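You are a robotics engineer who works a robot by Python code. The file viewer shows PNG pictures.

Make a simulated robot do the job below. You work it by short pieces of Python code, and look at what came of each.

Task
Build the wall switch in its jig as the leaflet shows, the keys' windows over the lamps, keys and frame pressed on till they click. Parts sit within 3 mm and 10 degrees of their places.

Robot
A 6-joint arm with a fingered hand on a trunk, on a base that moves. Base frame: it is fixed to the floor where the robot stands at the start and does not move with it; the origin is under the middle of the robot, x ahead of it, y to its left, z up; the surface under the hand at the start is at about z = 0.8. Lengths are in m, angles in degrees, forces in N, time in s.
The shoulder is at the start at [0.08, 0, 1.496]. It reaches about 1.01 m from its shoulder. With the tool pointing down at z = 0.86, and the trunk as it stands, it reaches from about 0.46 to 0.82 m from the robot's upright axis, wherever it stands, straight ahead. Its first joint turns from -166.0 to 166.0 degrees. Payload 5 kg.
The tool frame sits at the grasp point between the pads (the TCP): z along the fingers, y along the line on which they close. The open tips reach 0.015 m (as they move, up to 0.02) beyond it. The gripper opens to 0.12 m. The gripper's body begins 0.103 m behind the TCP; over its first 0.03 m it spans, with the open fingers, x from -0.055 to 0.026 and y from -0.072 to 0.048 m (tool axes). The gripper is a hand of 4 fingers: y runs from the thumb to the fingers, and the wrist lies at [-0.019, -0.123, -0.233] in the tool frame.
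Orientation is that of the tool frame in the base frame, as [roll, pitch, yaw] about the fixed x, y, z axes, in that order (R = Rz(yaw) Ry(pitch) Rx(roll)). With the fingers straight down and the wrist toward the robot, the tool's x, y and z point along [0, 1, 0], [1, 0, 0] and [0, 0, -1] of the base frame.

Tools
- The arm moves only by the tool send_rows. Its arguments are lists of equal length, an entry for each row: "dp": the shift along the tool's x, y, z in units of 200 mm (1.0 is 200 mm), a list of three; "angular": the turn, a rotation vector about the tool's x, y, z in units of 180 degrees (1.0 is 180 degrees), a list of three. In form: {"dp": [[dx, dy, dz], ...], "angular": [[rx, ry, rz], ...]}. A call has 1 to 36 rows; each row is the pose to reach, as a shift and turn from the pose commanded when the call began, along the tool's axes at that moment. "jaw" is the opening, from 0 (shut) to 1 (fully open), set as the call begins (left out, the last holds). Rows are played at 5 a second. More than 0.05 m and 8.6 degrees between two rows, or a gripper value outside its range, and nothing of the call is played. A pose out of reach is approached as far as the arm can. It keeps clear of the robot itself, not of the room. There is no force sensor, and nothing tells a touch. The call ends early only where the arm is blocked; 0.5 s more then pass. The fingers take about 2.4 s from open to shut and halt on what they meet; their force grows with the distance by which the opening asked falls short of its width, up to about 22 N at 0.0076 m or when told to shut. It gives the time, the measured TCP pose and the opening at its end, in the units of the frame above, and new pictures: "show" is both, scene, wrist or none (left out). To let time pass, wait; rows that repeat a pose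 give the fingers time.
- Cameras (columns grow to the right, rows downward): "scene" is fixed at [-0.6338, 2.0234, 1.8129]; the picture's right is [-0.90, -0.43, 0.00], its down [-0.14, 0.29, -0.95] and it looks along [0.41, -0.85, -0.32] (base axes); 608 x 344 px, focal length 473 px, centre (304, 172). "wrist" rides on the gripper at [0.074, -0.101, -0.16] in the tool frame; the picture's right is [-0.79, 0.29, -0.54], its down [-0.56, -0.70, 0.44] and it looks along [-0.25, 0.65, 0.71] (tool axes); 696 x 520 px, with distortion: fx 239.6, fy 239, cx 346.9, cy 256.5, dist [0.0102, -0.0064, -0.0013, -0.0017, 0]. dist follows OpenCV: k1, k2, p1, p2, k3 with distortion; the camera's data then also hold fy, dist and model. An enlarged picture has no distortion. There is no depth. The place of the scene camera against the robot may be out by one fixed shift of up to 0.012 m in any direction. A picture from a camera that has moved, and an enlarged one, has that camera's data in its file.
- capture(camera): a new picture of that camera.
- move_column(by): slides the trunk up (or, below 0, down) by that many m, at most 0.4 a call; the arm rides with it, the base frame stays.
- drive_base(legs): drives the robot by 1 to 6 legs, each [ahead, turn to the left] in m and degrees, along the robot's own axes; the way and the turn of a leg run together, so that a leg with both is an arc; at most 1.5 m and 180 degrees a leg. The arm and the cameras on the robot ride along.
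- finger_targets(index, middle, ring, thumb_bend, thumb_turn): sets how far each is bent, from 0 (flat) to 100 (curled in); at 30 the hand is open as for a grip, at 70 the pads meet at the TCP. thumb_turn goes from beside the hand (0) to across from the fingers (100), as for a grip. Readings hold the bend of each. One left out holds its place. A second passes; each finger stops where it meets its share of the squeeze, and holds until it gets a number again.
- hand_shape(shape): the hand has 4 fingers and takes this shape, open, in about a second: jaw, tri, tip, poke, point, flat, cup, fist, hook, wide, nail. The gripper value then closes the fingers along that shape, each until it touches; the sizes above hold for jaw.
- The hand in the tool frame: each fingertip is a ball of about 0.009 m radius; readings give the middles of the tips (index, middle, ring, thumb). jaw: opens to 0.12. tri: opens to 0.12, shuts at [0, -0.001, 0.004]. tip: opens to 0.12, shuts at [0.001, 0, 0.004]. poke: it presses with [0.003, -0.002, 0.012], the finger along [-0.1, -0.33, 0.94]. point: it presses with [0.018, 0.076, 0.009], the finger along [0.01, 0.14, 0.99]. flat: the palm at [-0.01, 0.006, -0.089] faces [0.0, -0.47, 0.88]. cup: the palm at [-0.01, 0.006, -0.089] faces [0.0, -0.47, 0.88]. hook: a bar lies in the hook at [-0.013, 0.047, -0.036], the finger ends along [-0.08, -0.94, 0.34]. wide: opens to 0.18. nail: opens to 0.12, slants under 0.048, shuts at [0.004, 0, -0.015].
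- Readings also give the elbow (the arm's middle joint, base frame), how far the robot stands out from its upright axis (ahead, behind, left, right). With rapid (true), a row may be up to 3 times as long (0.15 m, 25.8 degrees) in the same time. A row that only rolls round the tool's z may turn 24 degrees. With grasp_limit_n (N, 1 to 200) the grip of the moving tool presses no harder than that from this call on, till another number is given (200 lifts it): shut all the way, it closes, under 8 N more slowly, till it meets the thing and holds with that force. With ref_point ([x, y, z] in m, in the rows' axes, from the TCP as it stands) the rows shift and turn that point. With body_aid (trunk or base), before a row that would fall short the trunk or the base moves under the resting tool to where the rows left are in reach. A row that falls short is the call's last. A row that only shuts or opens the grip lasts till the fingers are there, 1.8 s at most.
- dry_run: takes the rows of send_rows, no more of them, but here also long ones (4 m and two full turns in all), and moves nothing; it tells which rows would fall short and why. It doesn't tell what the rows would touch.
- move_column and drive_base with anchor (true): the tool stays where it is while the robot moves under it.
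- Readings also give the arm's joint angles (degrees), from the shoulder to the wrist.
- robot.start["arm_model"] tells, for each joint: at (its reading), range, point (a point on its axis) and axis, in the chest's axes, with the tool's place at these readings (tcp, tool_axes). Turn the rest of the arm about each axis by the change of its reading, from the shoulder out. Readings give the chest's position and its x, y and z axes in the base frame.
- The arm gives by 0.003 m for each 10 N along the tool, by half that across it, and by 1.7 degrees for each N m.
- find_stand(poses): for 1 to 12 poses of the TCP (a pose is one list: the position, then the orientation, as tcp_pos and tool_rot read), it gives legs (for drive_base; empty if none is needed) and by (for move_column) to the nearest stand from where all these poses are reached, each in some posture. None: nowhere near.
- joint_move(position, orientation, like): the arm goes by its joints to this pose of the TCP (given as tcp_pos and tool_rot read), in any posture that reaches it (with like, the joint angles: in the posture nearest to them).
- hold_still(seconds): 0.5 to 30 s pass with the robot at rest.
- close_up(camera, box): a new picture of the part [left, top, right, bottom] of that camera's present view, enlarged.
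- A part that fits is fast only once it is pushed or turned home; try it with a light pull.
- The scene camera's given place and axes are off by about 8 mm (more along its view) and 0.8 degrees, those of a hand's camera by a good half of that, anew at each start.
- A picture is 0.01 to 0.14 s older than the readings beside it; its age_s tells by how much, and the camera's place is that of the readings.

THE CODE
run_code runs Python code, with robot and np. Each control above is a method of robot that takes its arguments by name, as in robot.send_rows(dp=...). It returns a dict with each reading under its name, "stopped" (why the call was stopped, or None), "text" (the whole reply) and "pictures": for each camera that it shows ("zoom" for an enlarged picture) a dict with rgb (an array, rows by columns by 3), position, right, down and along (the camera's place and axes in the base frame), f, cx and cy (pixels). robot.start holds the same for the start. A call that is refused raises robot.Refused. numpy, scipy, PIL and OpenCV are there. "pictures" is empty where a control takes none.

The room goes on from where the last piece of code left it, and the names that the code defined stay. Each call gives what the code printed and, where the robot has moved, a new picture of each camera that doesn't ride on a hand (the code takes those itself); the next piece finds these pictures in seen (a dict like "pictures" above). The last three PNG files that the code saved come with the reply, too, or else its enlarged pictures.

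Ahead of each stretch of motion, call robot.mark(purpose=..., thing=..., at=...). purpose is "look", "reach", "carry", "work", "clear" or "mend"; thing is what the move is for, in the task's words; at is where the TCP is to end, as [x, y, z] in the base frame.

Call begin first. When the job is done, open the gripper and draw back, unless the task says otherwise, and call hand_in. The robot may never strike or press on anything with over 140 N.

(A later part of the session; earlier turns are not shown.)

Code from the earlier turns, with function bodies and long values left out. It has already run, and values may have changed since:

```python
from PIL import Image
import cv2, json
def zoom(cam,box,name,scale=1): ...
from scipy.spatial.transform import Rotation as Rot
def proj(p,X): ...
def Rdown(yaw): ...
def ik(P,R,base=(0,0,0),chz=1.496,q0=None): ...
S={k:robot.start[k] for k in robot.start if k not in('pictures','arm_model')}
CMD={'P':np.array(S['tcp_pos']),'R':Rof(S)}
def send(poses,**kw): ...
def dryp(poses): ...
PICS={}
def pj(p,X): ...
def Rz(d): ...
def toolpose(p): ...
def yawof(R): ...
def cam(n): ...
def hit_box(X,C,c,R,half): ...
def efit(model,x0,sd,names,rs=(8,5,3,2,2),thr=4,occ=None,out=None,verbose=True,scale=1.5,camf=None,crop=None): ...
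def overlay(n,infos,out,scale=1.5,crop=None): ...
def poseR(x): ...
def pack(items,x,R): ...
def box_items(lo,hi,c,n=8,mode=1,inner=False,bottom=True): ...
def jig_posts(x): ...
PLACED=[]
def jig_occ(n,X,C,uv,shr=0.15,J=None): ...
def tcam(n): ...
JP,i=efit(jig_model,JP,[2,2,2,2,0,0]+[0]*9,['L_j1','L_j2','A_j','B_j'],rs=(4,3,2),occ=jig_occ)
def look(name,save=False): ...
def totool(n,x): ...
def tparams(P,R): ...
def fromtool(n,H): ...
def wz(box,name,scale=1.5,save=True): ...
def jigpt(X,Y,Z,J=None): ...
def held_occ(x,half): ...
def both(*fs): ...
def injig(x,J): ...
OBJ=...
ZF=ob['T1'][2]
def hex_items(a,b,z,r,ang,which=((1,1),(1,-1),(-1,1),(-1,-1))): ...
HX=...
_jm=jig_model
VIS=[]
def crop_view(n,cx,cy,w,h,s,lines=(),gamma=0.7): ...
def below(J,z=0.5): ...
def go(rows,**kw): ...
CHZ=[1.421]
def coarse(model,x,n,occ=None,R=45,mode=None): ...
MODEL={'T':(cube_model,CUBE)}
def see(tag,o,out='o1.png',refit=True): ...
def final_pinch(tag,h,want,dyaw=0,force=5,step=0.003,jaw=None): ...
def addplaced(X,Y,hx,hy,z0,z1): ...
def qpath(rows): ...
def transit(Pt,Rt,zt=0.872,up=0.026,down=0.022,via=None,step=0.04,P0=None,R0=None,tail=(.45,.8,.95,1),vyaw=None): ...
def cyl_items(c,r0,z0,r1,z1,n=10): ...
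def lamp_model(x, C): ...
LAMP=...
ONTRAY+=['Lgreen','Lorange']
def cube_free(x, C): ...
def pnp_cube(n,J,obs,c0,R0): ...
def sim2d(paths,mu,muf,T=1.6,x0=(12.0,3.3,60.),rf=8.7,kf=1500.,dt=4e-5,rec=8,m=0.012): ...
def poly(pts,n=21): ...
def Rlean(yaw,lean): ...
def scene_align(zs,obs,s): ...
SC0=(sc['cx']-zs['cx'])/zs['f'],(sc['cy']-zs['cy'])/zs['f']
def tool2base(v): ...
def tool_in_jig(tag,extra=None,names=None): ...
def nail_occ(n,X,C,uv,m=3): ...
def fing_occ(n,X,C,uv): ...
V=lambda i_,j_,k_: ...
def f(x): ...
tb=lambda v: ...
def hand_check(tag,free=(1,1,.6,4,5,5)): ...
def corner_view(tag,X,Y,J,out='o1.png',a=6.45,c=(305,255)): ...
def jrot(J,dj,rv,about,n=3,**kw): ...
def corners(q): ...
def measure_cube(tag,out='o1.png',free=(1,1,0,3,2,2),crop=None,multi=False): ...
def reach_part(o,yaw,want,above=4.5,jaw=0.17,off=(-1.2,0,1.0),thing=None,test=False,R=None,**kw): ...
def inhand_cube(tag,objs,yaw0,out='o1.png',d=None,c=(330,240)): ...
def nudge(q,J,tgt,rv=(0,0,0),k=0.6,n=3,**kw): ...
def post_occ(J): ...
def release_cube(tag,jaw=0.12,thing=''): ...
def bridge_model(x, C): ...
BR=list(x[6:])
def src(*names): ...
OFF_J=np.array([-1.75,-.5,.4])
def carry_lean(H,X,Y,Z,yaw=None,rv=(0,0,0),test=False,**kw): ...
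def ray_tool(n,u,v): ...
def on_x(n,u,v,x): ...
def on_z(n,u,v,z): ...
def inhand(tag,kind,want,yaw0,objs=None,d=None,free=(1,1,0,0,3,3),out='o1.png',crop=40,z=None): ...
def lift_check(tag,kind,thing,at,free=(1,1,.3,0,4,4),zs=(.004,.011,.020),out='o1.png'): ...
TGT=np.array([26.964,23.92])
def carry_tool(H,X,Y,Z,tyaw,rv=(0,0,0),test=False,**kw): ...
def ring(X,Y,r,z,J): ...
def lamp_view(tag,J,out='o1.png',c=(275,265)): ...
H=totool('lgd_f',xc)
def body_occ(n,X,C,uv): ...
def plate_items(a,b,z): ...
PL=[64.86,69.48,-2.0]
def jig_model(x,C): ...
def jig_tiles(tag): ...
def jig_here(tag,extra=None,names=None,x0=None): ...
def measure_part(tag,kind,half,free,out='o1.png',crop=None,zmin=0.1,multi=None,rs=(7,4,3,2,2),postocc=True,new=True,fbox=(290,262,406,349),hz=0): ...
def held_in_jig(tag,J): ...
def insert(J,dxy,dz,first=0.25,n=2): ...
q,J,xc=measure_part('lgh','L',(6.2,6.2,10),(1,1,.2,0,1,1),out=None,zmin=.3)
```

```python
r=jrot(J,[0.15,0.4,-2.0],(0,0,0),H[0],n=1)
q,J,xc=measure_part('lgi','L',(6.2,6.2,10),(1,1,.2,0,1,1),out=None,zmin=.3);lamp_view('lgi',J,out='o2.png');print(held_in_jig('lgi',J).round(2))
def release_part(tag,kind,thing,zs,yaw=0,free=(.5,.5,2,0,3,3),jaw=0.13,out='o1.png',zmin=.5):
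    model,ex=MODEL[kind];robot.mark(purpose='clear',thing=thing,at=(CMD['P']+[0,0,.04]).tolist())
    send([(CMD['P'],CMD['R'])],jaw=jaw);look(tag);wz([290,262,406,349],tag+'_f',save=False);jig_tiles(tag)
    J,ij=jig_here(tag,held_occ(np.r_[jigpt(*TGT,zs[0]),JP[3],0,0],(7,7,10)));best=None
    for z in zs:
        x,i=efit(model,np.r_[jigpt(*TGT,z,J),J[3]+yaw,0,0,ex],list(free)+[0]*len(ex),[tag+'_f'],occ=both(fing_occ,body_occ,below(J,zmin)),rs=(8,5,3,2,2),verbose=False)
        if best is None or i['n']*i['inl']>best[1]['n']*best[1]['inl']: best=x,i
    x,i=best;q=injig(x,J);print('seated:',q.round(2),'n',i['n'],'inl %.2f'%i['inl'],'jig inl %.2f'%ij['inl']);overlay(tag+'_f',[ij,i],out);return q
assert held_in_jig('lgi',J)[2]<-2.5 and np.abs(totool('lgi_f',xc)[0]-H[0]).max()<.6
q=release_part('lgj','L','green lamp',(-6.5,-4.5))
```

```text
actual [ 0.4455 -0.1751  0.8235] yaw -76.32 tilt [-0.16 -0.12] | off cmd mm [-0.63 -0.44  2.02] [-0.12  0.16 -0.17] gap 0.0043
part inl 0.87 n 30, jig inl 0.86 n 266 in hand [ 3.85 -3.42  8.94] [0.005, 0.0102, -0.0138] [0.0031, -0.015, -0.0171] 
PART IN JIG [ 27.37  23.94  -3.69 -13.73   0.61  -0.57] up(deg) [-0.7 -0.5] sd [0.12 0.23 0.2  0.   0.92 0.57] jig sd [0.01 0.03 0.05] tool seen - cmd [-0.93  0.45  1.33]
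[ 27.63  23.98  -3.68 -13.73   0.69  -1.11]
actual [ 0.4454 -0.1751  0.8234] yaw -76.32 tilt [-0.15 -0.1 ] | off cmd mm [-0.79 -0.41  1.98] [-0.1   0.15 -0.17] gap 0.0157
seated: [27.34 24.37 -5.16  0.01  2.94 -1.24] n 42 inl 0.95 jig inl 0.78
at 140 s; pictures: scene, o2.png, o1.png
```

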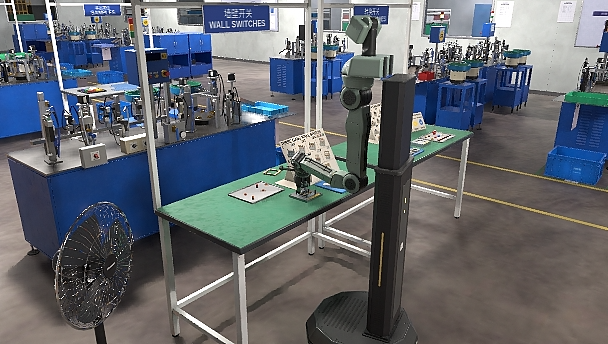

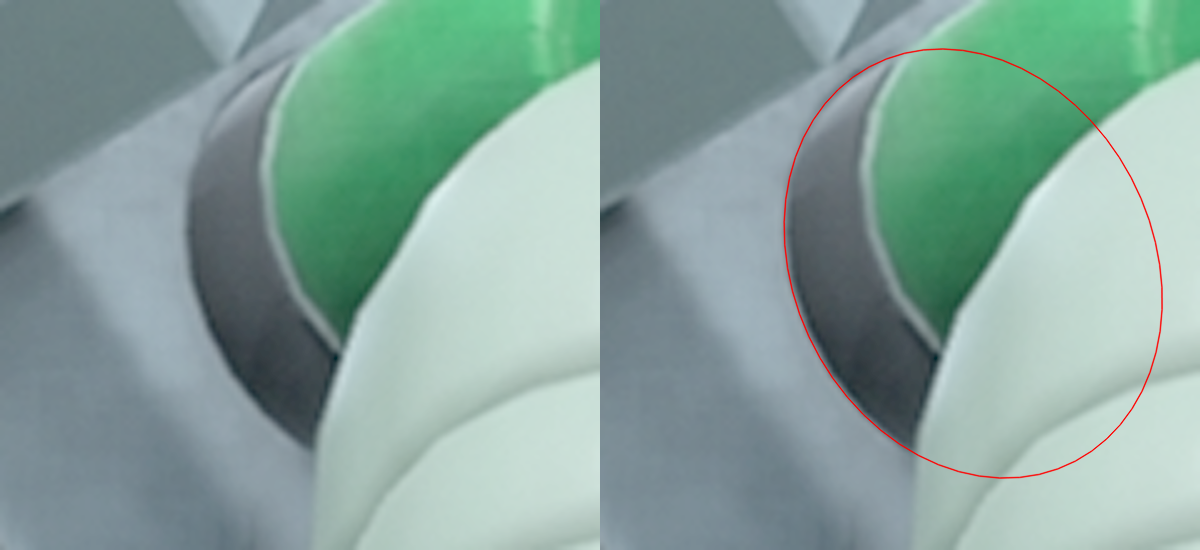

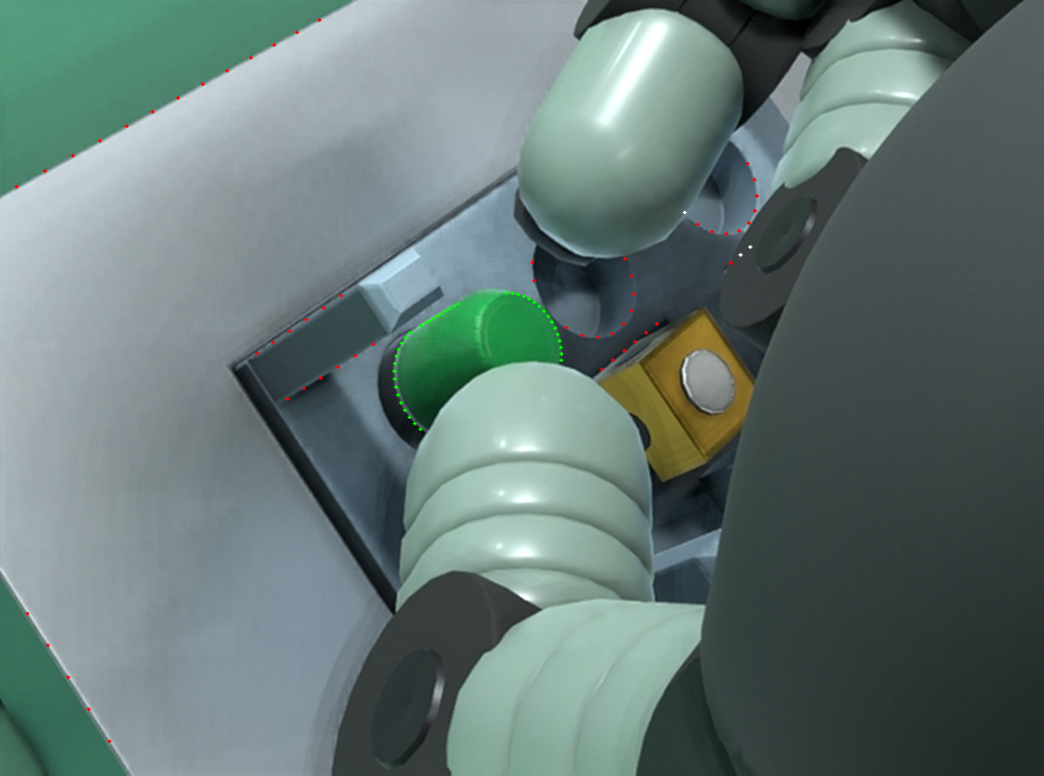

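```python
addplaced(26.96,23.92,5.2,5.2,0,13.8)
Rx=lambda a:Rot.from_euler('x',a,degrees=True).as_matrix();Ry=lambda a:Rot.from_euler('y',a,degrees=True).as_matrix()
for z in(6,38): print(ik(jigpt(23,-3,z)/1000,Rdown(-111.6)@Rx(3),chz=CHZ[0],q0=S['joint angles'])[:2])
WL3=np.array([3.7,-3.4,0])+Rx(3).T@np.array([0,0,8.6])+Rx(3).T@np.array([0,0,7.5])-[0,0,7.5];WL3[1]=-3.4+16*np.sin(np.radians(3));WL3[2]=8.5;print(WL3)
reach_part('Lred',-78,WL3,above=6,jaw=0.13,R=Rdown(-78)@Rx(3),up=0.024,zt=(.856,.85),via=(.58,-.14,.856),test=True)
```

```text
(array([  12.6085,    1.6673,    0.    ,  102.7937,  -35.2683, -106.9542,   89.1459]), np.float64(5.971415945608732e-13))
(array([  12.6082,    2.4956,    0.    ,  107.2894,  -36.3494, -111.2732,   85.8497]), np.float64(9.58751974210113e-13))
[ 3.7    -2.5626  8.5   ]
[[  0.446  -0.175   0.829 -76.15   10.676  -7.525 112.297 -33.218 -87.825  61.679   0.   ]
 [  0.446  -0.175   0.845 -76.15   10.675  -7.119 114.763 -33.192 -90.228  60.106   0.   ]
 [  0.467  -0.175   0.855 -76.307  10.142  -3.805 113.114 -33.196 -92.105  59.75    0.   ]
 [  0.506  -0.167   0.856 -76.576   8.27    1.559 107.652 -33.438 -93.343  61.515   0.   ]
 [  0.545  -0.149   0.856 -76.839   5.207   6.73  101.58  -33.91  -94.532  64.67    0.   ]
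 [  0.584  -0.14    0.856 -77.102   3.838  12.15   94.615 -33.845 -94.291  66.861   0.   ]
 [  0.623  -0.152   0.855 -77.367   5.028  17.901  86.41  -33.168 -91.921  67.493   0.   ]
 [  0.662  -0.169   0.853 -77.631   6.616  24.067  76.672 -32.481 -88.383  68.343   0.   ]
 [  0.701  -0.174   0.848 -77.89    6.818  30.709  65.042 -32.269 -84.347  71.039   0.   ]
 [  0.719  -0.174   0.842 -78.      6.666  34.081  58.326 -32.362 -81.719  73.04    0.   ]
 [  0.719  -0.174   0.832 -78.      6.666  34.25   56.363 -32.515 -80.205  74.014   0.   ]
 [  0.719  -0.174   0.824 -78.      6.666  34.43   54.747 -32.657 -78.994  74.801   0.   ]
 [  0.719  -0.174   0.821 -78.      6.666  34.521  54.028 -32.724 -78.466  75.147   0.   ]
 [  0.719  -0.174   0.82  -78.      6.666  34.553  53.784 -32.748 -78.288  75.263   0.   ]]
at 140 s; pictures: none, as the robot has not moved
```

```python
r=reach_part('Lred',-78,WL3,above=6,jaw=0.13,R=Rdown(-78)@Rx(3),thing='red lamp',up=0.024,zt=(.856,.85),via=(.58,-.15,.856),off=(-0.5,0.8,0.6))
h=see('lra','Lred')
```

```text
actual [ 0.7157 -0.1742  0.8219] yaw -77.89 tilt [-0.84  2.7 ] | off cmd mm [-2.88  0.55  1.45] [-0.24  0.21  0.12] gap 0.0156
localize [('B1', [-0.65, 0.93])] d [ 0.64 -0.92 -0.03] sd [0.25 0.17 0.83] res [ 0. -0.] seen-cmd [-2.24 -0.37  1.42]
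Lred n 74 inl 0.88 moved [-0.14  0.15  0.    0.  ]
part in tool [ 5.61 -3.2  15.33] yaw diff 77.9 fing [0.004, 0.0168, -0.0139] [0.0032, -0.0182, -0.0169]
at 143 s; pictures: scene, o1.png
```

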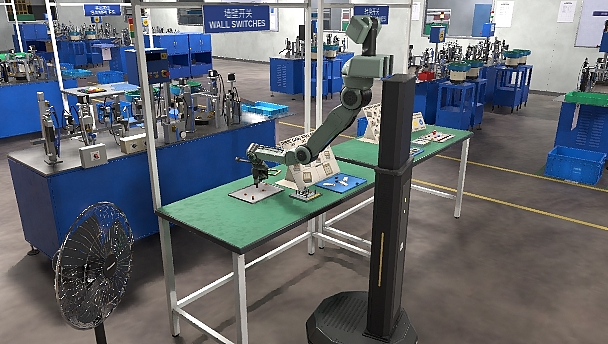

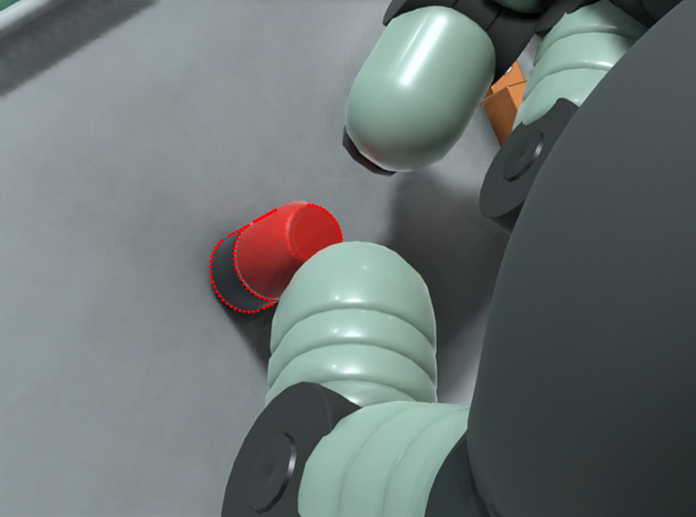

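```python
final_pinch('lra',h,WL3+[0.3,0,0.1],force=4)
ONTRAY.remove('Lred')
H=inhand('lrb','L',WL3,0)
```

```text
part in tool [ 5.61 -3.2  15.33] want [ 4.     -2.5626  8.6   ]
down: tcp-cmd [-1.   0.8 -0.7] [0.004, 0.0168, -0.0139] [0.0032, -0.0182, -0.0169]
pinched 0.0041 [0.0047, 0.0098, -0.0138] [0.0033, -0.0138, -0.0161]
actual [ 0.7197 -0.1732  0.8142] yaw -77.89 tilt [-0.63  2.63] | off cmd mm [-0.25  0.26  0.36] [-0.3   0.    0.12] gap 0.0041
Traceback (most recent call last):
  File "code153", line 4, in <module>
    H=inhand('lrb','L',WL3,0)
  File "code138", line 6, in inhand
    model,ex=MODEL[kind];look(tag);d=localize(tag,ONTRAY if objs is None else objs) if d is None else d
                                     ~~~~~~~~^^^^^^^^^^^^^^^^^^^^^^^^^^^^^^^^^^^^^^
  File "code58", line 30, in localize
    A=np.vstack([np.c_[-np.eye(2),-r[1]] for r in rows]);b=np.concatenate([r[2] for r in rows])
ValueError: need at least one array to concatenate
at 145 s; pictures: scene, 659_zoom.png, 660_zoom.png, 661_zoom.png
```

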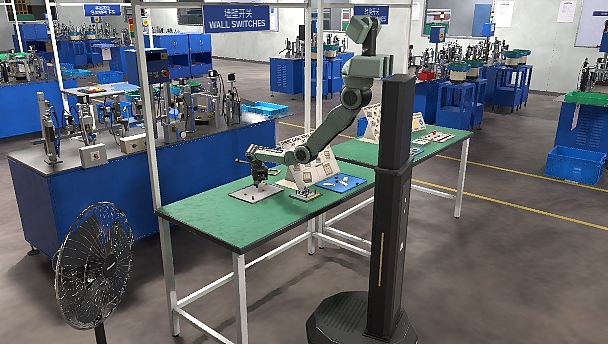

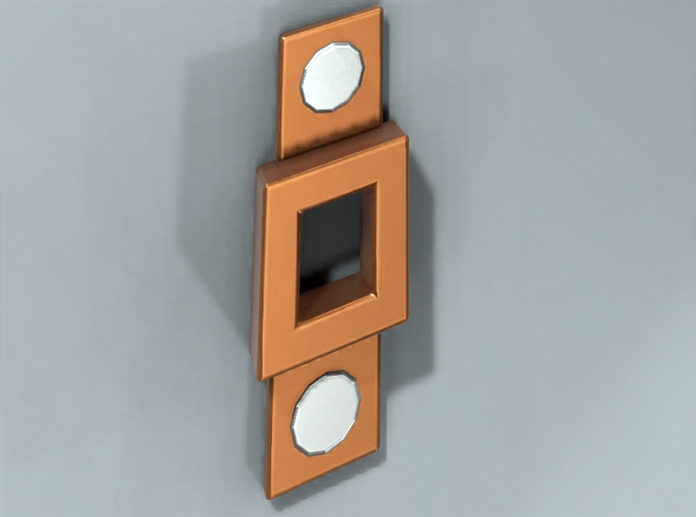

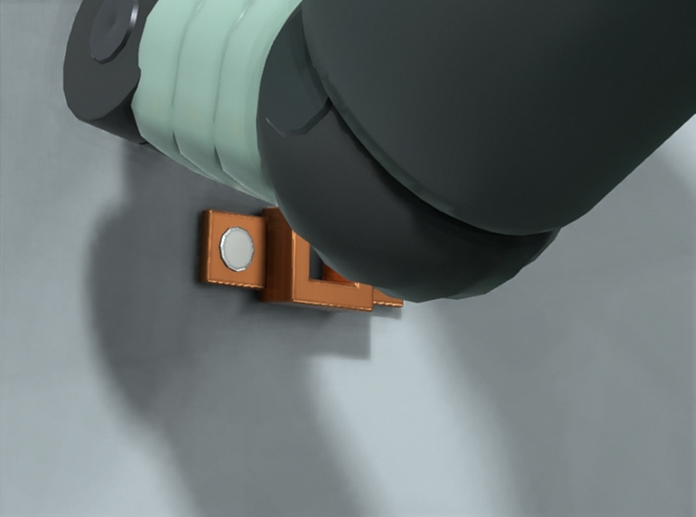

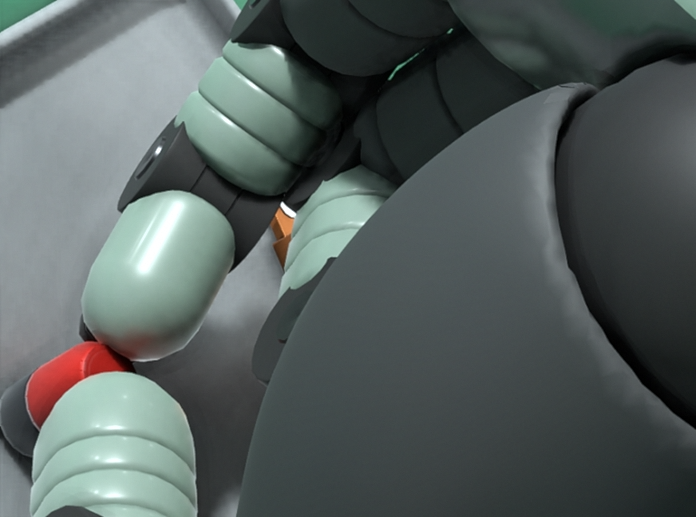

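```python
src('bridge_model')
names=[n for n in PICS if n.endswith('_B1') or n.endswith('_B2')];print(names)
ims=[]
for n in ['lrb_B1','lga_B1','t4a_B1','t4a_B2']:
    o=n[-2:];x=np.r_[OBJ[o],0,0,BR];x=coarse(bridge_model,x,n,fing_occ)
    x,i=efit(bridge_model,x,[3,3,0,1,0,0]+[0]*len(BR),[n],occ=fing_occ,rs=(6,3,2,2),verbose=False);print(n,x[:4].round(2),i['n'],i['inl'])
    overlay(n,[i],'a1.png',1.5,crop=30);im=Image.open('a1.png');s=700/max(im.size);im=im.resize((int(im.width*s),int(im.height*s)),Image.LANCZOS);cv_=Image.new('RGB',(700,700));cv_.paste(im);ims.append(np.array(cv_))
Image.fromarray(np.vstack([np.hstack(ims[:2]),np.hstack(ims[2:])])).save('o1.png')
```

```text
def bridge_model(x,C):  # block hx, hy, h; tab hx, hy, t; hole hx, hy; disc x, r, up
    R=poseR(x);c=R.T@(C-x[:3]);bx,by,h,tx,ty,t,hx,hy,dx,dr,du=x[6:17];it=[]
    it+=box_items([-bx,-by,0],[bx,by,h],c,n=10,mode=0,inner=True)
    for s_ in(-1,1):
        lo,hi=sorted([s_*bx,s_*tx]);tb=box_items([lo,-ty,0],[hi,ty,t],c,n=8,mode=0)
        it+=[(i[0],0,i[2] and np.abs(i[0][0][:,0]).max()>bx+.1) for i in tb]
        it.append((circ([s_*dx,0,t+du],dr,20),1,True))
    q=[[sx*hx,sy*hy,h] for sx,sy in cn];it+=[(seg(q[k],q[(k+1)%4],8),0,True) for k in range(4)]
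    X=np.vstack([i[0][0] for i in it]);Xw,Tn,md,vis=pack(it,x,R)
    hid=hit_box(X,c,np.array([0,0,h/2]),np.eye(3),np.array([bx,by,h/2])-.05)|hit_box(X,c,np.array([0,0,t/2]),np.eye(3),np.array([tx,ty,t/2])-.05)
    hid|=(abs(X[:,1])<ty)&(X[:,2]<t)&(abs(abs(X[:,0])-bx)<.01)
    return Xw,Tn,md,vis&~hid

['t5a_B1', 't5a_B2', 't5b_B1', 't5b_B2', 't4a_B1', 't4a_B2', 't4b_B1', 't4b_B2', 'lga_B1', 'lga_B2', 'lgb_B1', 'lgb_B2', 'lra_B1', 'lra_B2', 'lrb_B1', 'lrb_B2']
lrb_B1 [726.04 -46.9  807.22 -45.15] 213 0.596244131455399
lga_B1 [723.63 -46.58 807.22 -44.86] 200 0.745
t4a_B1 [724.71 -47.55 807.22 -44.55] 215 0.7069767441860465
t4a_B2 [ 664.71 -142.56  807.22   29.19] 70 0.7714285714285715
at 145 s; pictures: a1.png, o1.png
```

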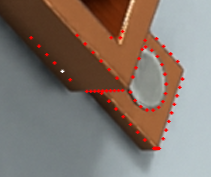

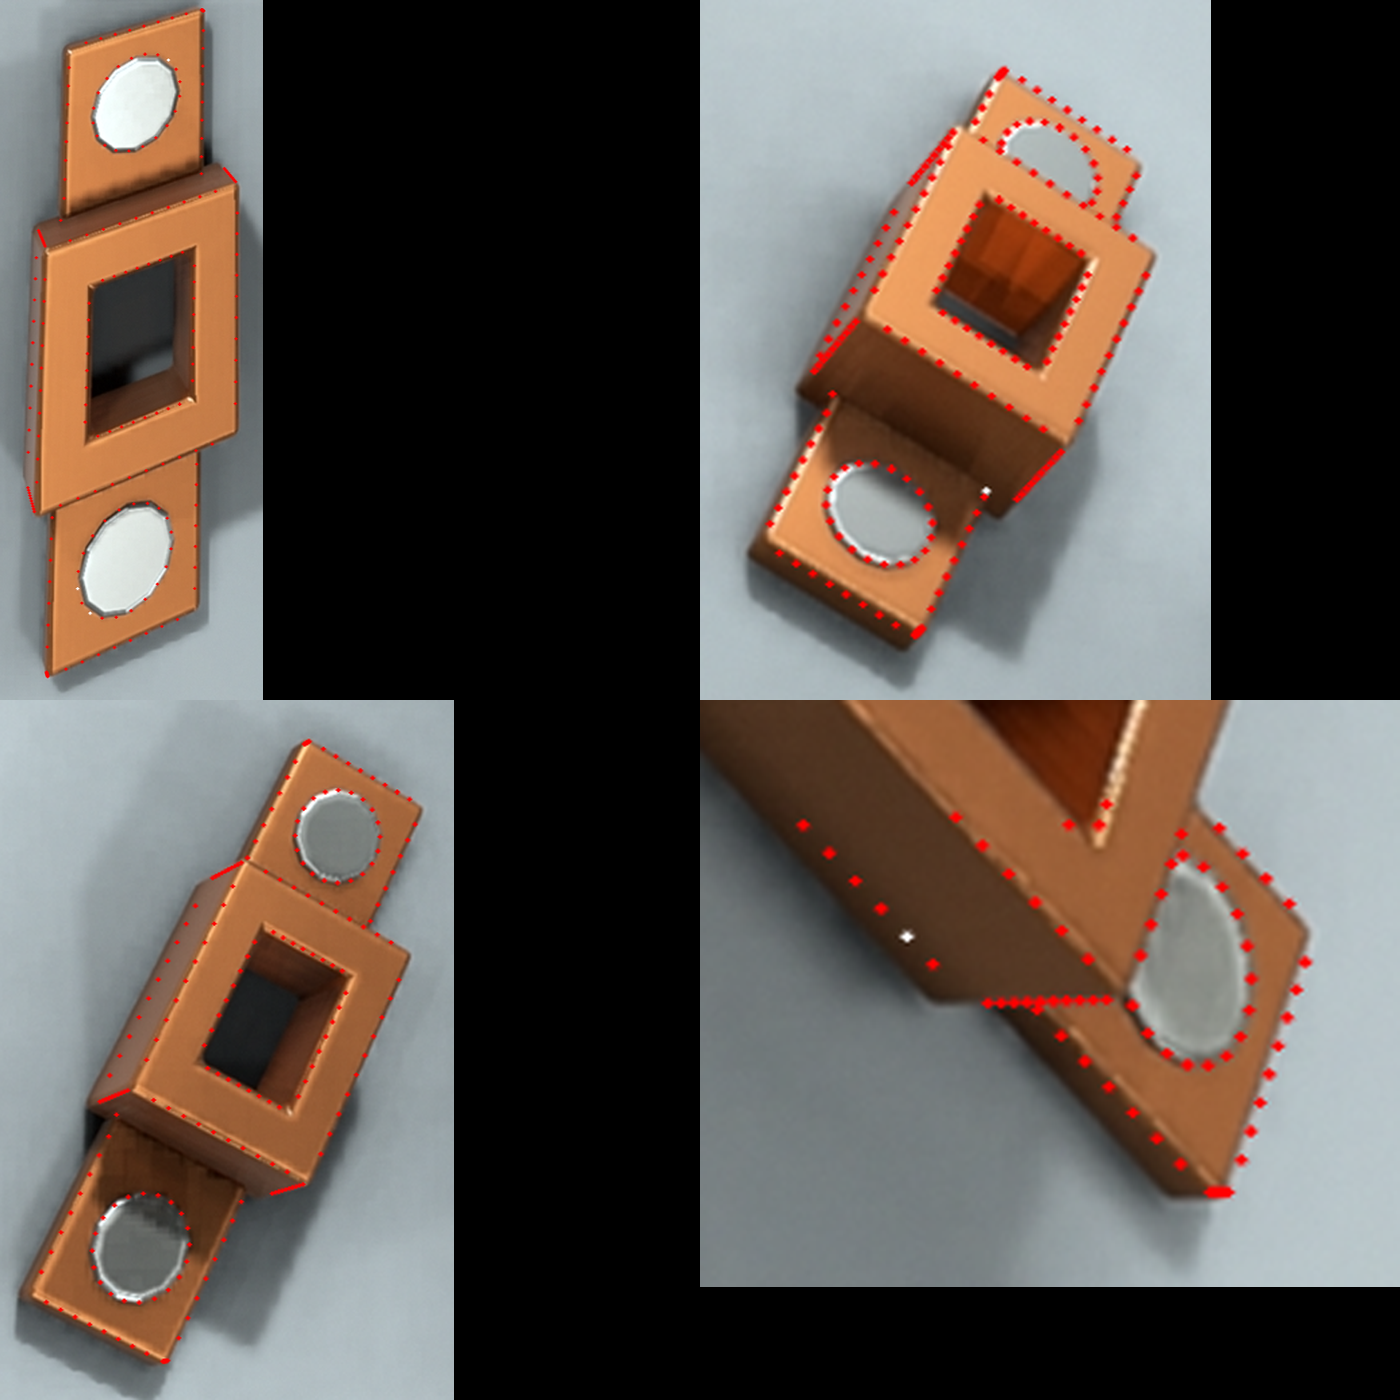

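```python
def shape_fit(model,views,poses,ex,sd,occ,iters=3,psd=(3,3,0,2,0,0),rs=(4,3,2,2)):
    ex=np.array(ex,float)
    for it in range(iters):
        infos=[]
        for k,n in enumerate(views):
            x,i=efit(model,np.r_[poses[k],ex],list(psd)+[0]*len(ex),[n],occ=occ,rs=(6,3,2,2) if it==0 else (3,2),verbose=False);poses[k]=x[:6];infos.append(i)
        Cs=[cam(n)['position']*1000 for n in views];fr=np.where(np.array(psd)>0)[0]
        def mdl(y,C):
            k=int(np.argmin([np.linalg.norm(C-c) for c in Cs]));p=np.array(poses[k]);p[fr]+=y[len(ex)+k*len(fr):len(ex)+(k+1)*len(fr)];return model(np.r_[p,y[:len(ex)]],C)
        y,i=efit(mdl,np.r_[ex,np.zeros(len(fr)*len(views))],np.r_[sd,np.ones(len(fr)*len(views))],views,occ=occ,rs=rs,verbose=False)
        for k in range(len(views)): poses[k][fr]+=y[len(ex)+k*len(fr):len(ex)+(k+1)*len(fr)]
        ex=y[:len(ex)];print(ex.round(2),'inl %.2f'%i['inl'],i['n'],i['sd'][:len(ex)].round(2))
    return ex,poses,i
views=['lrb_B1','lra_B1','lga_B1','lgb_B1','t4a_B1','t4b_B1','t5a_B2','lga_B2']
ex=np.array(BR,float);ex[2]=7.7;ex[5]=2.5
poses=[]
for n in views:
    x=np.r_[OBJ[n[-2:]],0,0,ex];x[2]=ZF-.3;poses.append(coarse(bridge_model,x,n,fing_occ)[:6])
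ex,poses,i=shape_fit(bridge_model,views,poses,ex,[.3,.3,1,.5,.3,1,.3,.3,.3,.2,.1],both(fing_occ,body_occ),iters=2)
ims=[]
for n in ['lrb_B1','lga_B1','t4a_B1','t5a_B2']:
    overlay(n,[i],'a1.png',1.5,crop=30);im=Image.open('a1.png');s=700/max(im.size);im=im.resize((int(im.width*s),int(im.height*s)),Image.LANCZOS);cv_=Image.new('RGB',(700,700));cv_.paste(im);ims.append(np.array(cv_))
Image.fromarray(np.vstack([np.hstack(ims[:2]),np.hstack(ims[2:])])).save('o1.png');print(np.array(poses).round(2))
```

```text
[ 6.83  5.75  7.56 16.76  4.07  2.2   3.96  3.11 12.42  2.74  0.43] inl 0.74 1384 [0.01 0.01 0.04 0.01 0.01 0.06 0.01 0.01 0.01 0.01 0.04]
[ 6.84  5.75  7.55 16.78  4.07  2.12  3.95  3.11 12.42  2.74  0.5 ] inl 0.76 1381 [0.01 0.01 0.04 0.01 0.01 0.05 0.01 0.01 0.01 0.01 0.04]
[[ 726.15  -47.04  806.44  -44.67    0.      0.  ]
 [ 723.81  -46.31  806.44  -44.72    0.      0.  ]
 [ 723.31  -46.1   806.44  -44.54    0.      0.  ]
 [ 723.29  -47.3   806.44  -44.5     0.      0.  ]
 [ 724.65  -47.29  806.44  -44.4     0.      0.  ]
 [ 724.23  -46.93  806.44  -44.45    0.      0.  ]
 [ 665.31 -139.93  806.44   28.09    0.      0.  ]
 [ 663.81 -143.03  806.44   28.75    0.      0.  ]]
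at 145 s; pictures: a1.png, o1.png
```

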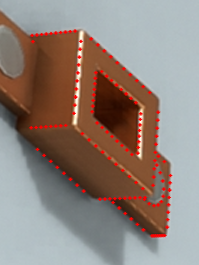

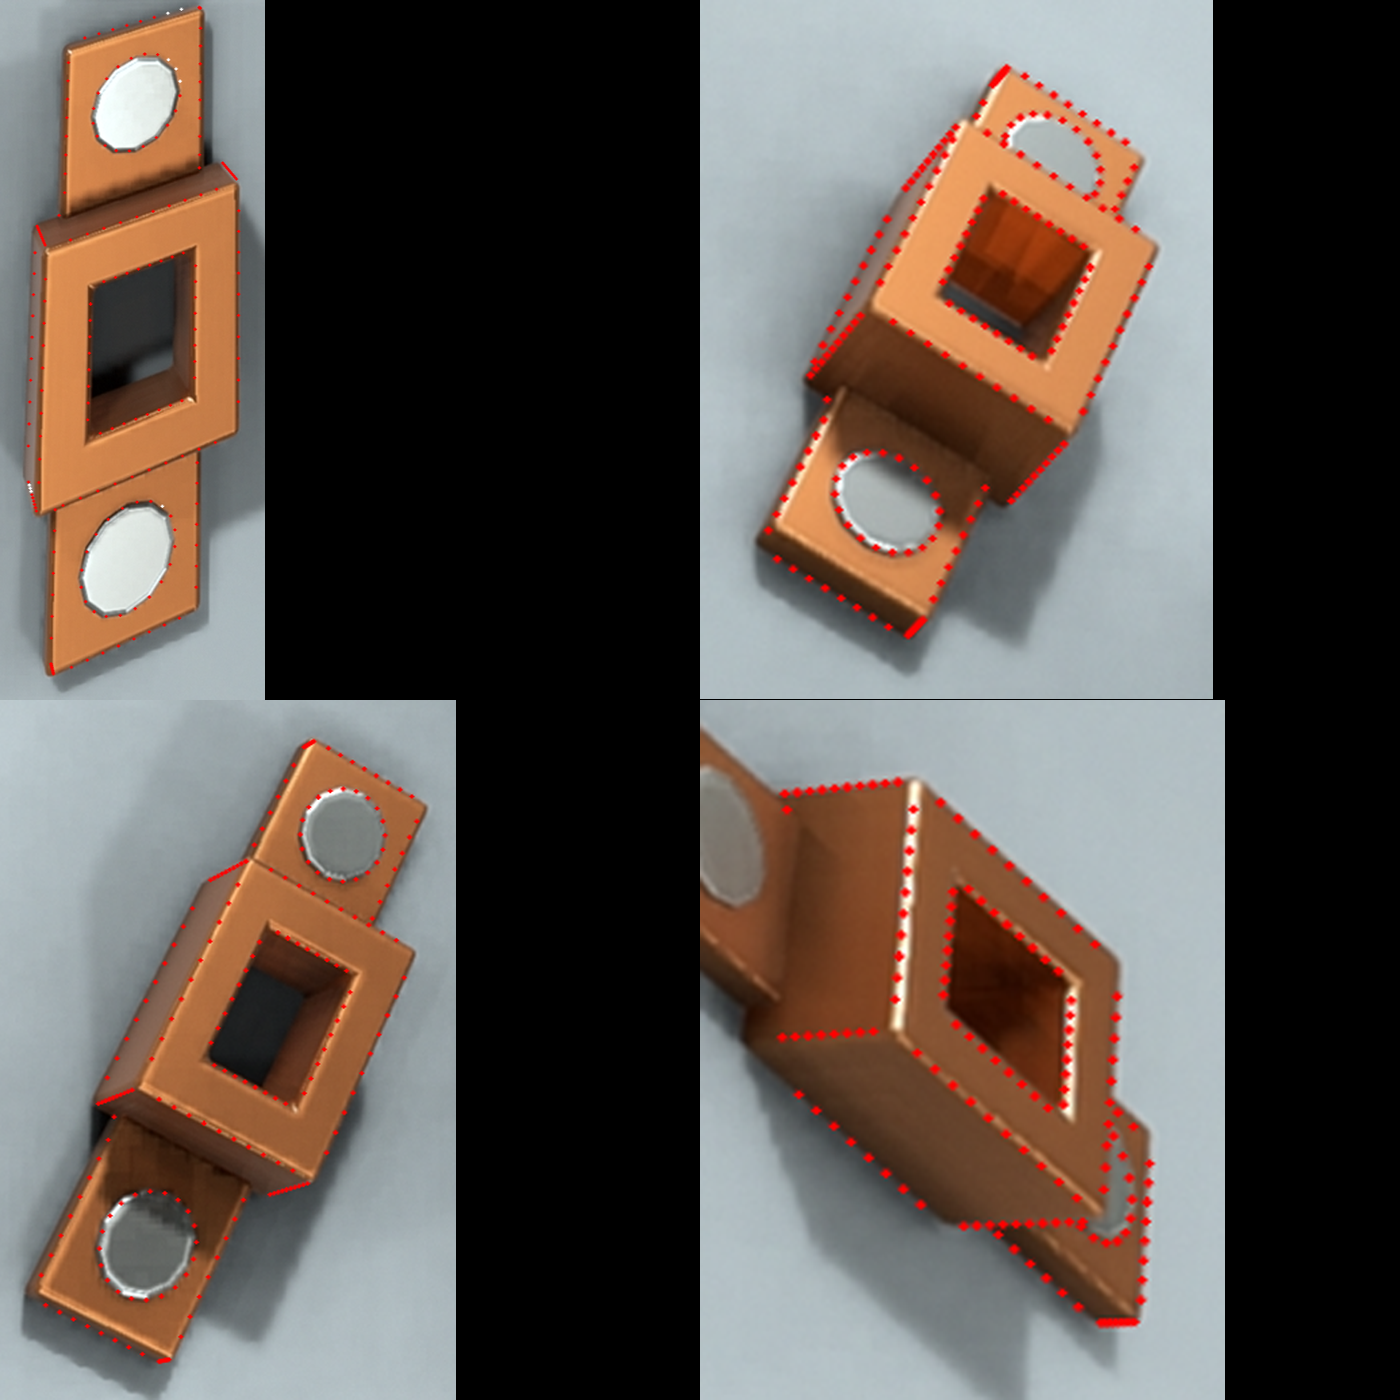

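```python
BR=list(ex);MODEL['B']=(bridge_model,BR)
OBJ['B1']=np.array([724.25,-46.8,ZF,-44.5]);OBJ['B2'][2]=ZF;OBJ['B3'][2]=ZF
H=inhand('lrb','L',WL3,0,objs=['B1'])
```

```text
actual [ 0.7197 -0.1732  0.8142] yaw -77.89 tilt [-0.63  2.63] | off cmd mm [-0.25  0.26  0.36] [-0.3   0.    0.12] gap 0.0041
localize [('B1', [1.96, -0.3])] d [-1.94  0.3   0.06] sd [0.27 0.17 0.83] res [-0.01  0.  ] seen-cmd [-2.19  0.56  0.43]
fit [ 723.19 -168.32  806.68    0.      2.07   -0.47    5.95    7.62    5.97   16.      4.86   19.74] n 48/48 inl 0.94 med 0.18 sd [0.05 0.06 0.   0.   0.44 0.32 0.   0.   0.   0.   0.   0.  ]
H [ 4.48 -3.64  7.67] yaw in hand 77.9 up in tool [-1.  -0.8]
at 145 s; pictures: o1.png
```

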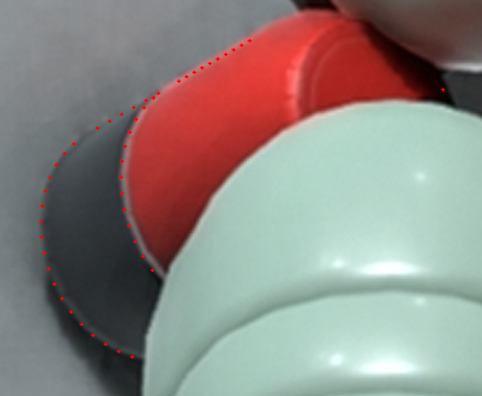

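```python
CT=tcam('lrb_f')['position']*1000
def slide(H,z): return (CT+(H[0]-CT)*(z-CT[2])/(H[0][2]-CT[2]),H[1])
H=slide(H,8.2);print(H[0]);TGT=np.array([26.964,0.0])
robot.mark(purpose='carry',thing='red lamp',at=(jigpt(*TGT,6)/1000).tolist())
def carry_R(H,X,Y,Z,Rt,test=False,off=None,**kw):
    Rt=Rz(-.1)@Rt;Pt=(jigpt(X,Y,Z)-Rt@H[0])/1000
    kw.setdefault('tail',(.25,.6,.85,.96,1));kw.setdefault('down',(30-Z)/1000)
    rows=transit(Pt-(OFF_J if off is None else np.array(off))/1000,Rt,**kw)
    if test: print(np.c_[[a for a,b in rows],[yawof(b) for a,b in rows],qpath(rows)].round(3));print(dryp(rows));return
    return go(rows)
OFF_J=np.array([-1.5,0.1,.9]);MEAN_OFF=OFF_J.copy()
r=carry_R(H,*TGT,3.5,Rdown(-111.6)@Rx(2.5),up=.02,zt=(.845,.858),via=(.58,-.15,.854),vyaw=-93)
q,J,xc=measure_part('lrc','L',(6.2,6.2,10),(1,1,.2,0,3,3));print(held_in_jig('lrc',J).round(2))
```

```text
[ 4.2716 -3.3317  8.2   ]
actual [ 0.4371 -0.1946  0.8288] yaw -111.44 tilt [0.93 1.95] | off cmd mm [-0.81  0.41  0.61] [-0.38 -0.02  0.26] gap 0.0016
part inl 0.88 n 50, jig inl 0.79 n 281 in hand [ 4.84 -4.33  8.29] [0.0054, 0.0096, -0.0134] [0.0033, -0.0138, -0.0161] 
PART IN JIG [ 27.11   0.2    4.12 -18.93   2.46  -1.19] up(deg) [-1.9 -1.9] sd [0.11 0.09 0.2  0.   0.5  0.34] jig sd [0.03 0.01 0.05] tool seen - cmd [-2.2  -0.47  1.56]
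[ 26.43  -0.72   4.16 -18.93   1.78  -0.73]
at 148 s; pictures: scene, o1.png
```

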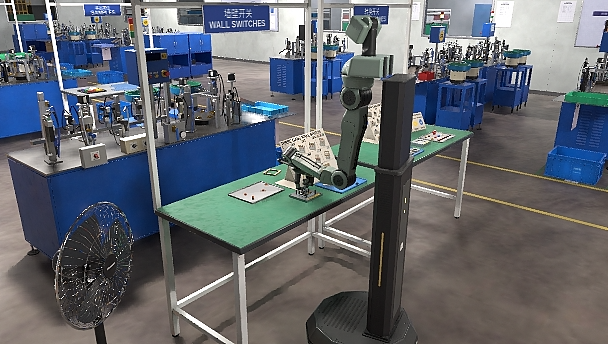

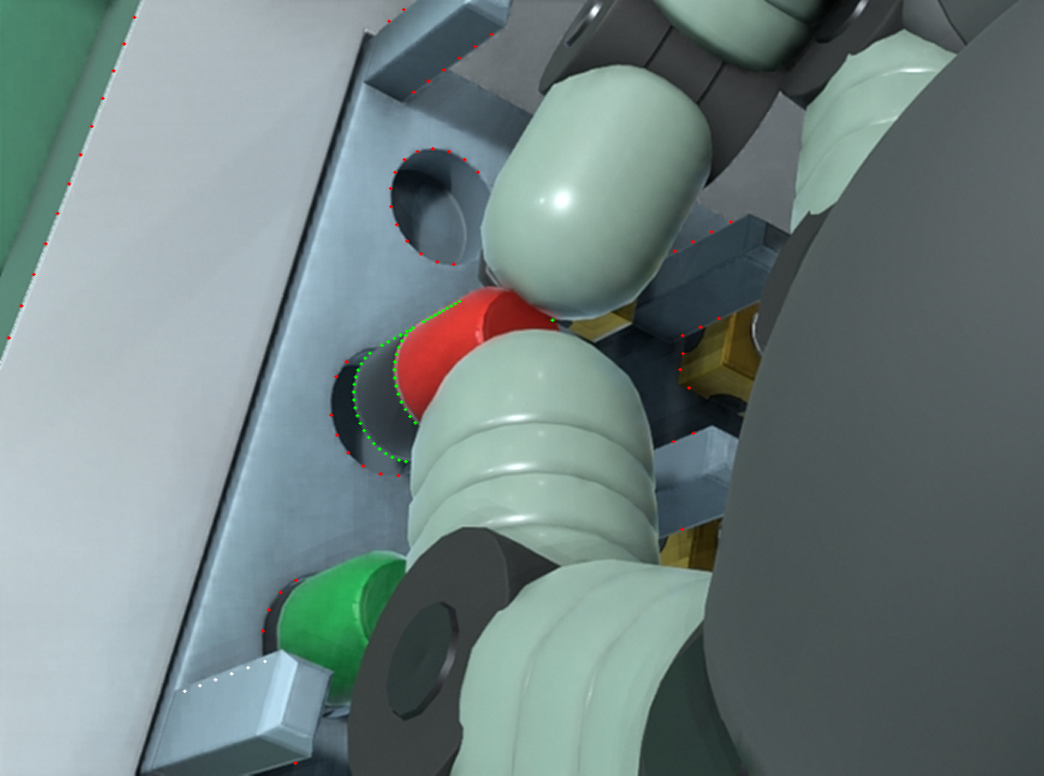

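```python
print(SC0)
u=proj(seen['scene'],np.array([jigpt(20,0,10)/1000]))[0]
z=zoom('scene',[u[0]-17,u[1]-11,u[0]+17,u[1]+9],'o1.png',2)
Image.fromarray(np.hstack([crop_view('lrb_f',310,230,190,170,3),crop_view('lrc_f',310,230,190,170,3)])).save('o2.png')
```

```text
(np.float64(0.0009256423878389945), np.float64(-0.012175609690341366))
at 148 s; pictures: o1.png, o2.png
```

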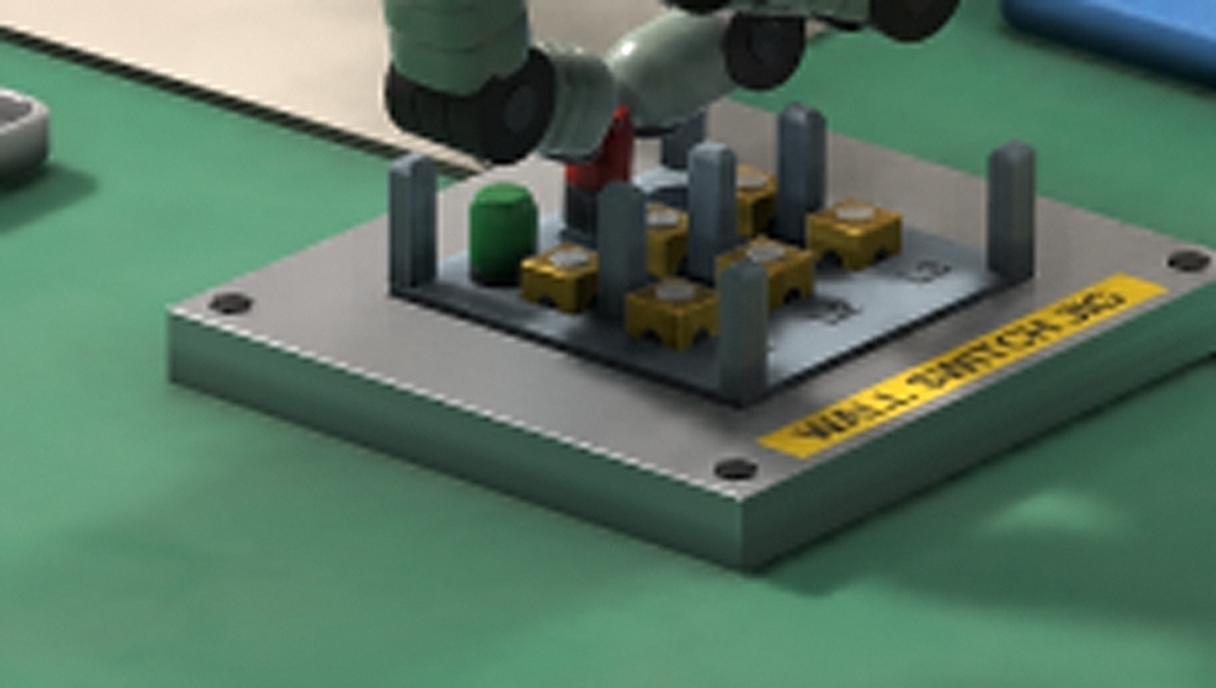

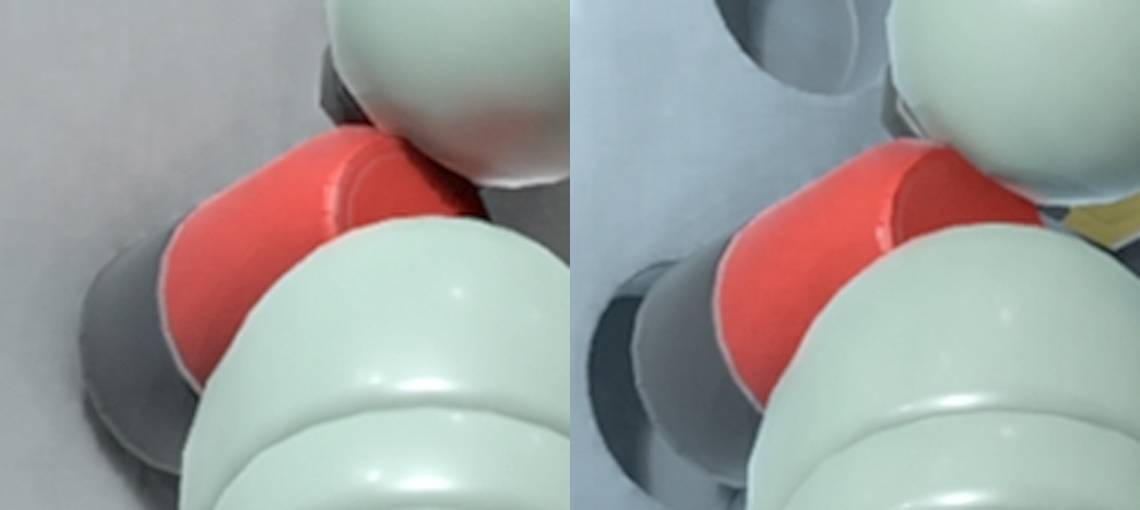

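```python
def scene_shot(name,Pmm,w=34):
    c=dict(seen['scene']);u=proj(c,np.array([Pmm])/1000)[0]+np.array(SC0)*c['f']
    z=robot.close_up(camera='scene',box=[u[0]-w/2,u[1]-w*.283,u[0]+w/2,u[1]+w*.283])['pictures']['zoom'];z=dict(z);z['cx']+=SC0[0]*z['f'];z['cy']+=SC0[1]*z['f'];PICS[name]=z;return z
scam=lambda n:PICS[n]
z=scene_shot('lrc_s',jigpt(10,0,5));print(z['rgb'].shape,z['f'],z.keys())
def sjig_model(x,C):
    R=poseR(x);c=R.T@(C-x[:3]);it=plate_items(*PL)+hex_items(HX[0],HX[1],-1.8,HX[3],HX[4])
    for lo,hi in jig_posts(x): it+=[i for n_,i in enumerate(box_items(lo,hi,c,n=6,mode=0)) if n_>=8]
    return pack(it,x,R)
Js,i=efit(sjig_model,JP,[2,.01,2,0,0,0]+[0]*9,['lrc_s'],rs=(6,4,3,2,2),camf=scam,thr=3,out='o1.png',scale=2)
```

```text
(344, 608, 3) 7561.1 dict_keys(['position', 'right', 'down', 'along', 'f', 'cx', 'cy', 'age_s', 'rgb'])
fit [ 415.4  -186.25  817.3   -14.61    0.      0.     23.92   11.99    6.45   26.96    6.42    3.46    2.47   21.9    21.2 ] n 313/344 inl 0.66 med 0.51 sd [0.04 0.01 0.04 0.   0.   0.   0.   0.   0.   0.   0.   0.   0.   0.   0.  ]
at 148 s; pictures: o1.png
```

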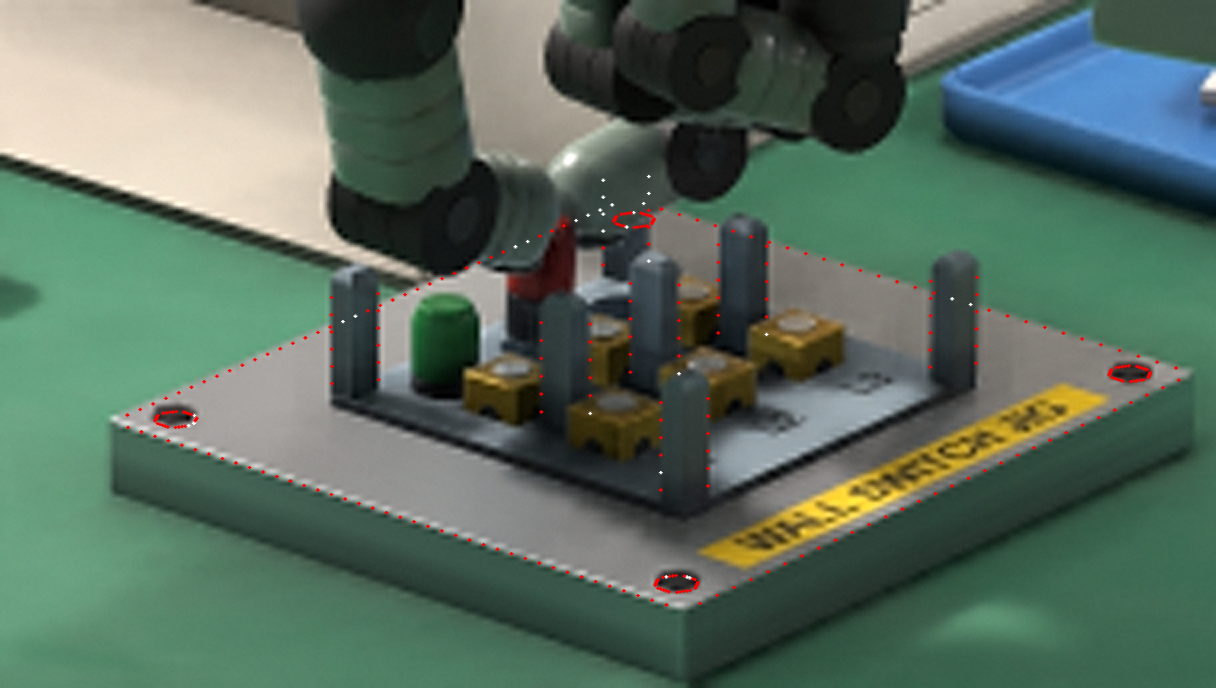

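```python
JS=Js.copy()
def jig2x(q,J): return tparams(poseR(J)@q[:3]+J[:3],poseR(J)@poseR(q))
def sview(n,Pmm,w,h,s,lines=(),gamma=.7):
    p=PICS[n];u=pj(p,np.array([Pmm])/1000)[0];l,t=int(u[0]-w/2),int(u[1]-h/2);im=cv2.resize(p['rgb'][t:t+h,l:l+w],None,fx=s,fy=s,interpolation=cv2.INTER_CUBIC);im=((im/255.)**gamma*255).astype(np.uint8).copy()
    for L,col in lines:
        uv=(pj(p,L)-[l,t]+.5)*s-.5;cv2.polylines(im,[np.round(uv*16).astype(np.int32)],False,col,1,cv2.LINE_AA,4)
    return im
def lamp_lines(x,col=(255,255,0)):
    R=poseR(x);t=np.linspace(0,2*np.pi,40)
    return [((np.c_[r*np.cos(t),r*np.sin(t),np.full(40,z)]@R.T+x[:3])/1000,col) for r,z in((5.95,0),(5.97,7.62),(4.86,19.74))]
ims=[]
for dz,zg in((0,-5.2),(1.2,-5.8),(2.4,-6.4)):
    Hh=slide(totool('lrc_f',xc),8.29+dz);qq=injig(np.r_[fromtool('lrc_f',Hh),0],J);print(qq.round(2))
    ims.append(sview('lrc_s',jigpt(27,10,8,JS),100,100,5,lamp_lines(jig2x(qq,JS))+lamp_lines(jig2x(np.array([27,23.9,zg,0,0,0.]),JS))))
Image.fromarray(np.hstack(ims)).save('o1.png')
```

```text
[ 27.11   0.2    4.12 -18.93   2.46  -1.19]
[ 26.56  -0.38   2.89 -18.93   2.46  -1.19]
[ 26.02  -0.96   1.66 -18.93   2.46  -1.19]
at 148 s; pictures: o1.png
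```

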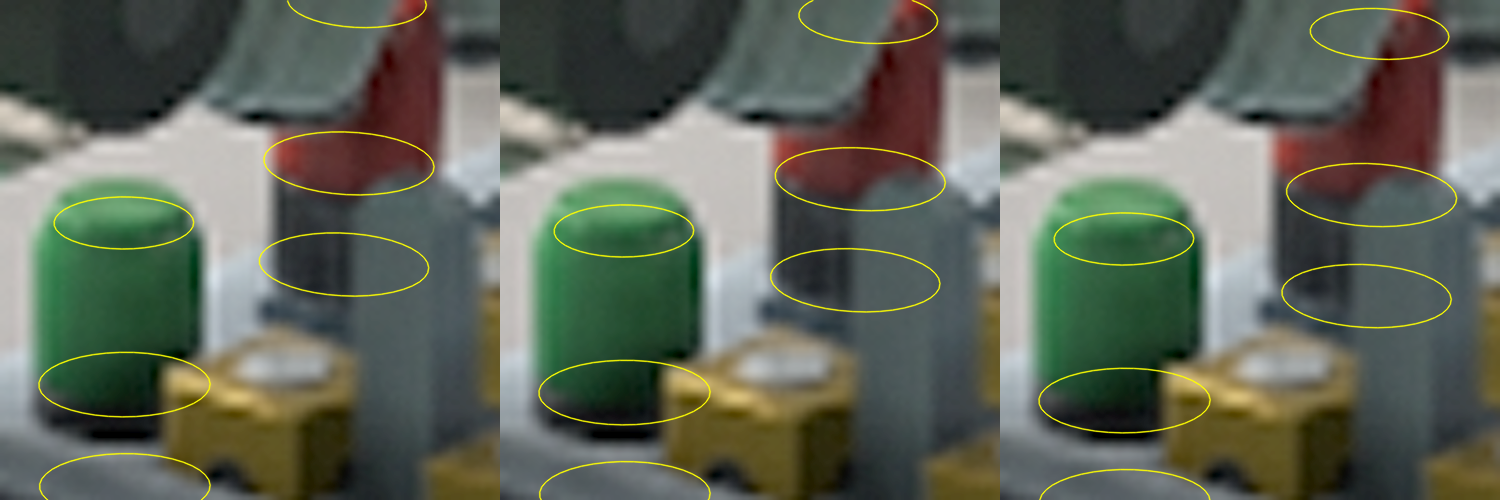

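```python
z=scene_shot('lrc_s2',OBJ['Lorange'][:3]+[0,0,10],w=20)
xo=np.r_[OBJ['Lorange'],0,0,LAMP];xo=coarse(lamp_model,xo,'lrc_s2',R=40) if False else xo
a=sview('lrc_s2',OBJ['Lorange'][:3]+[0,0,10],140,170,4,lamp_lines(xo));b=sview('lrc_s2',OBJ['Lorange'][:3]+[0,0,10],140,170,4)
z=scene_shot('lrc_s3',jigpt(27,24,5),w=20);c_=sview('lrc_s3',jigpt(27,24,5),140,170,4)
Image.fromarray(np.hstack([a,b,c_])).save('o1.png');print(PICS['lrc_s2']['f']/np.linalg.norm(PICS['lrc_s2']['position']*1000-OBJ['Lorange'][:3])*4,PICS['lrc_s3']['f']/np.linalg.norm(PICS['lrc_s2']['position']*1000-jigpt(27,24,5))*4)
```

```text
11.601785820770198 11.463211494793665
at 148 s; pictures: o1.png
```

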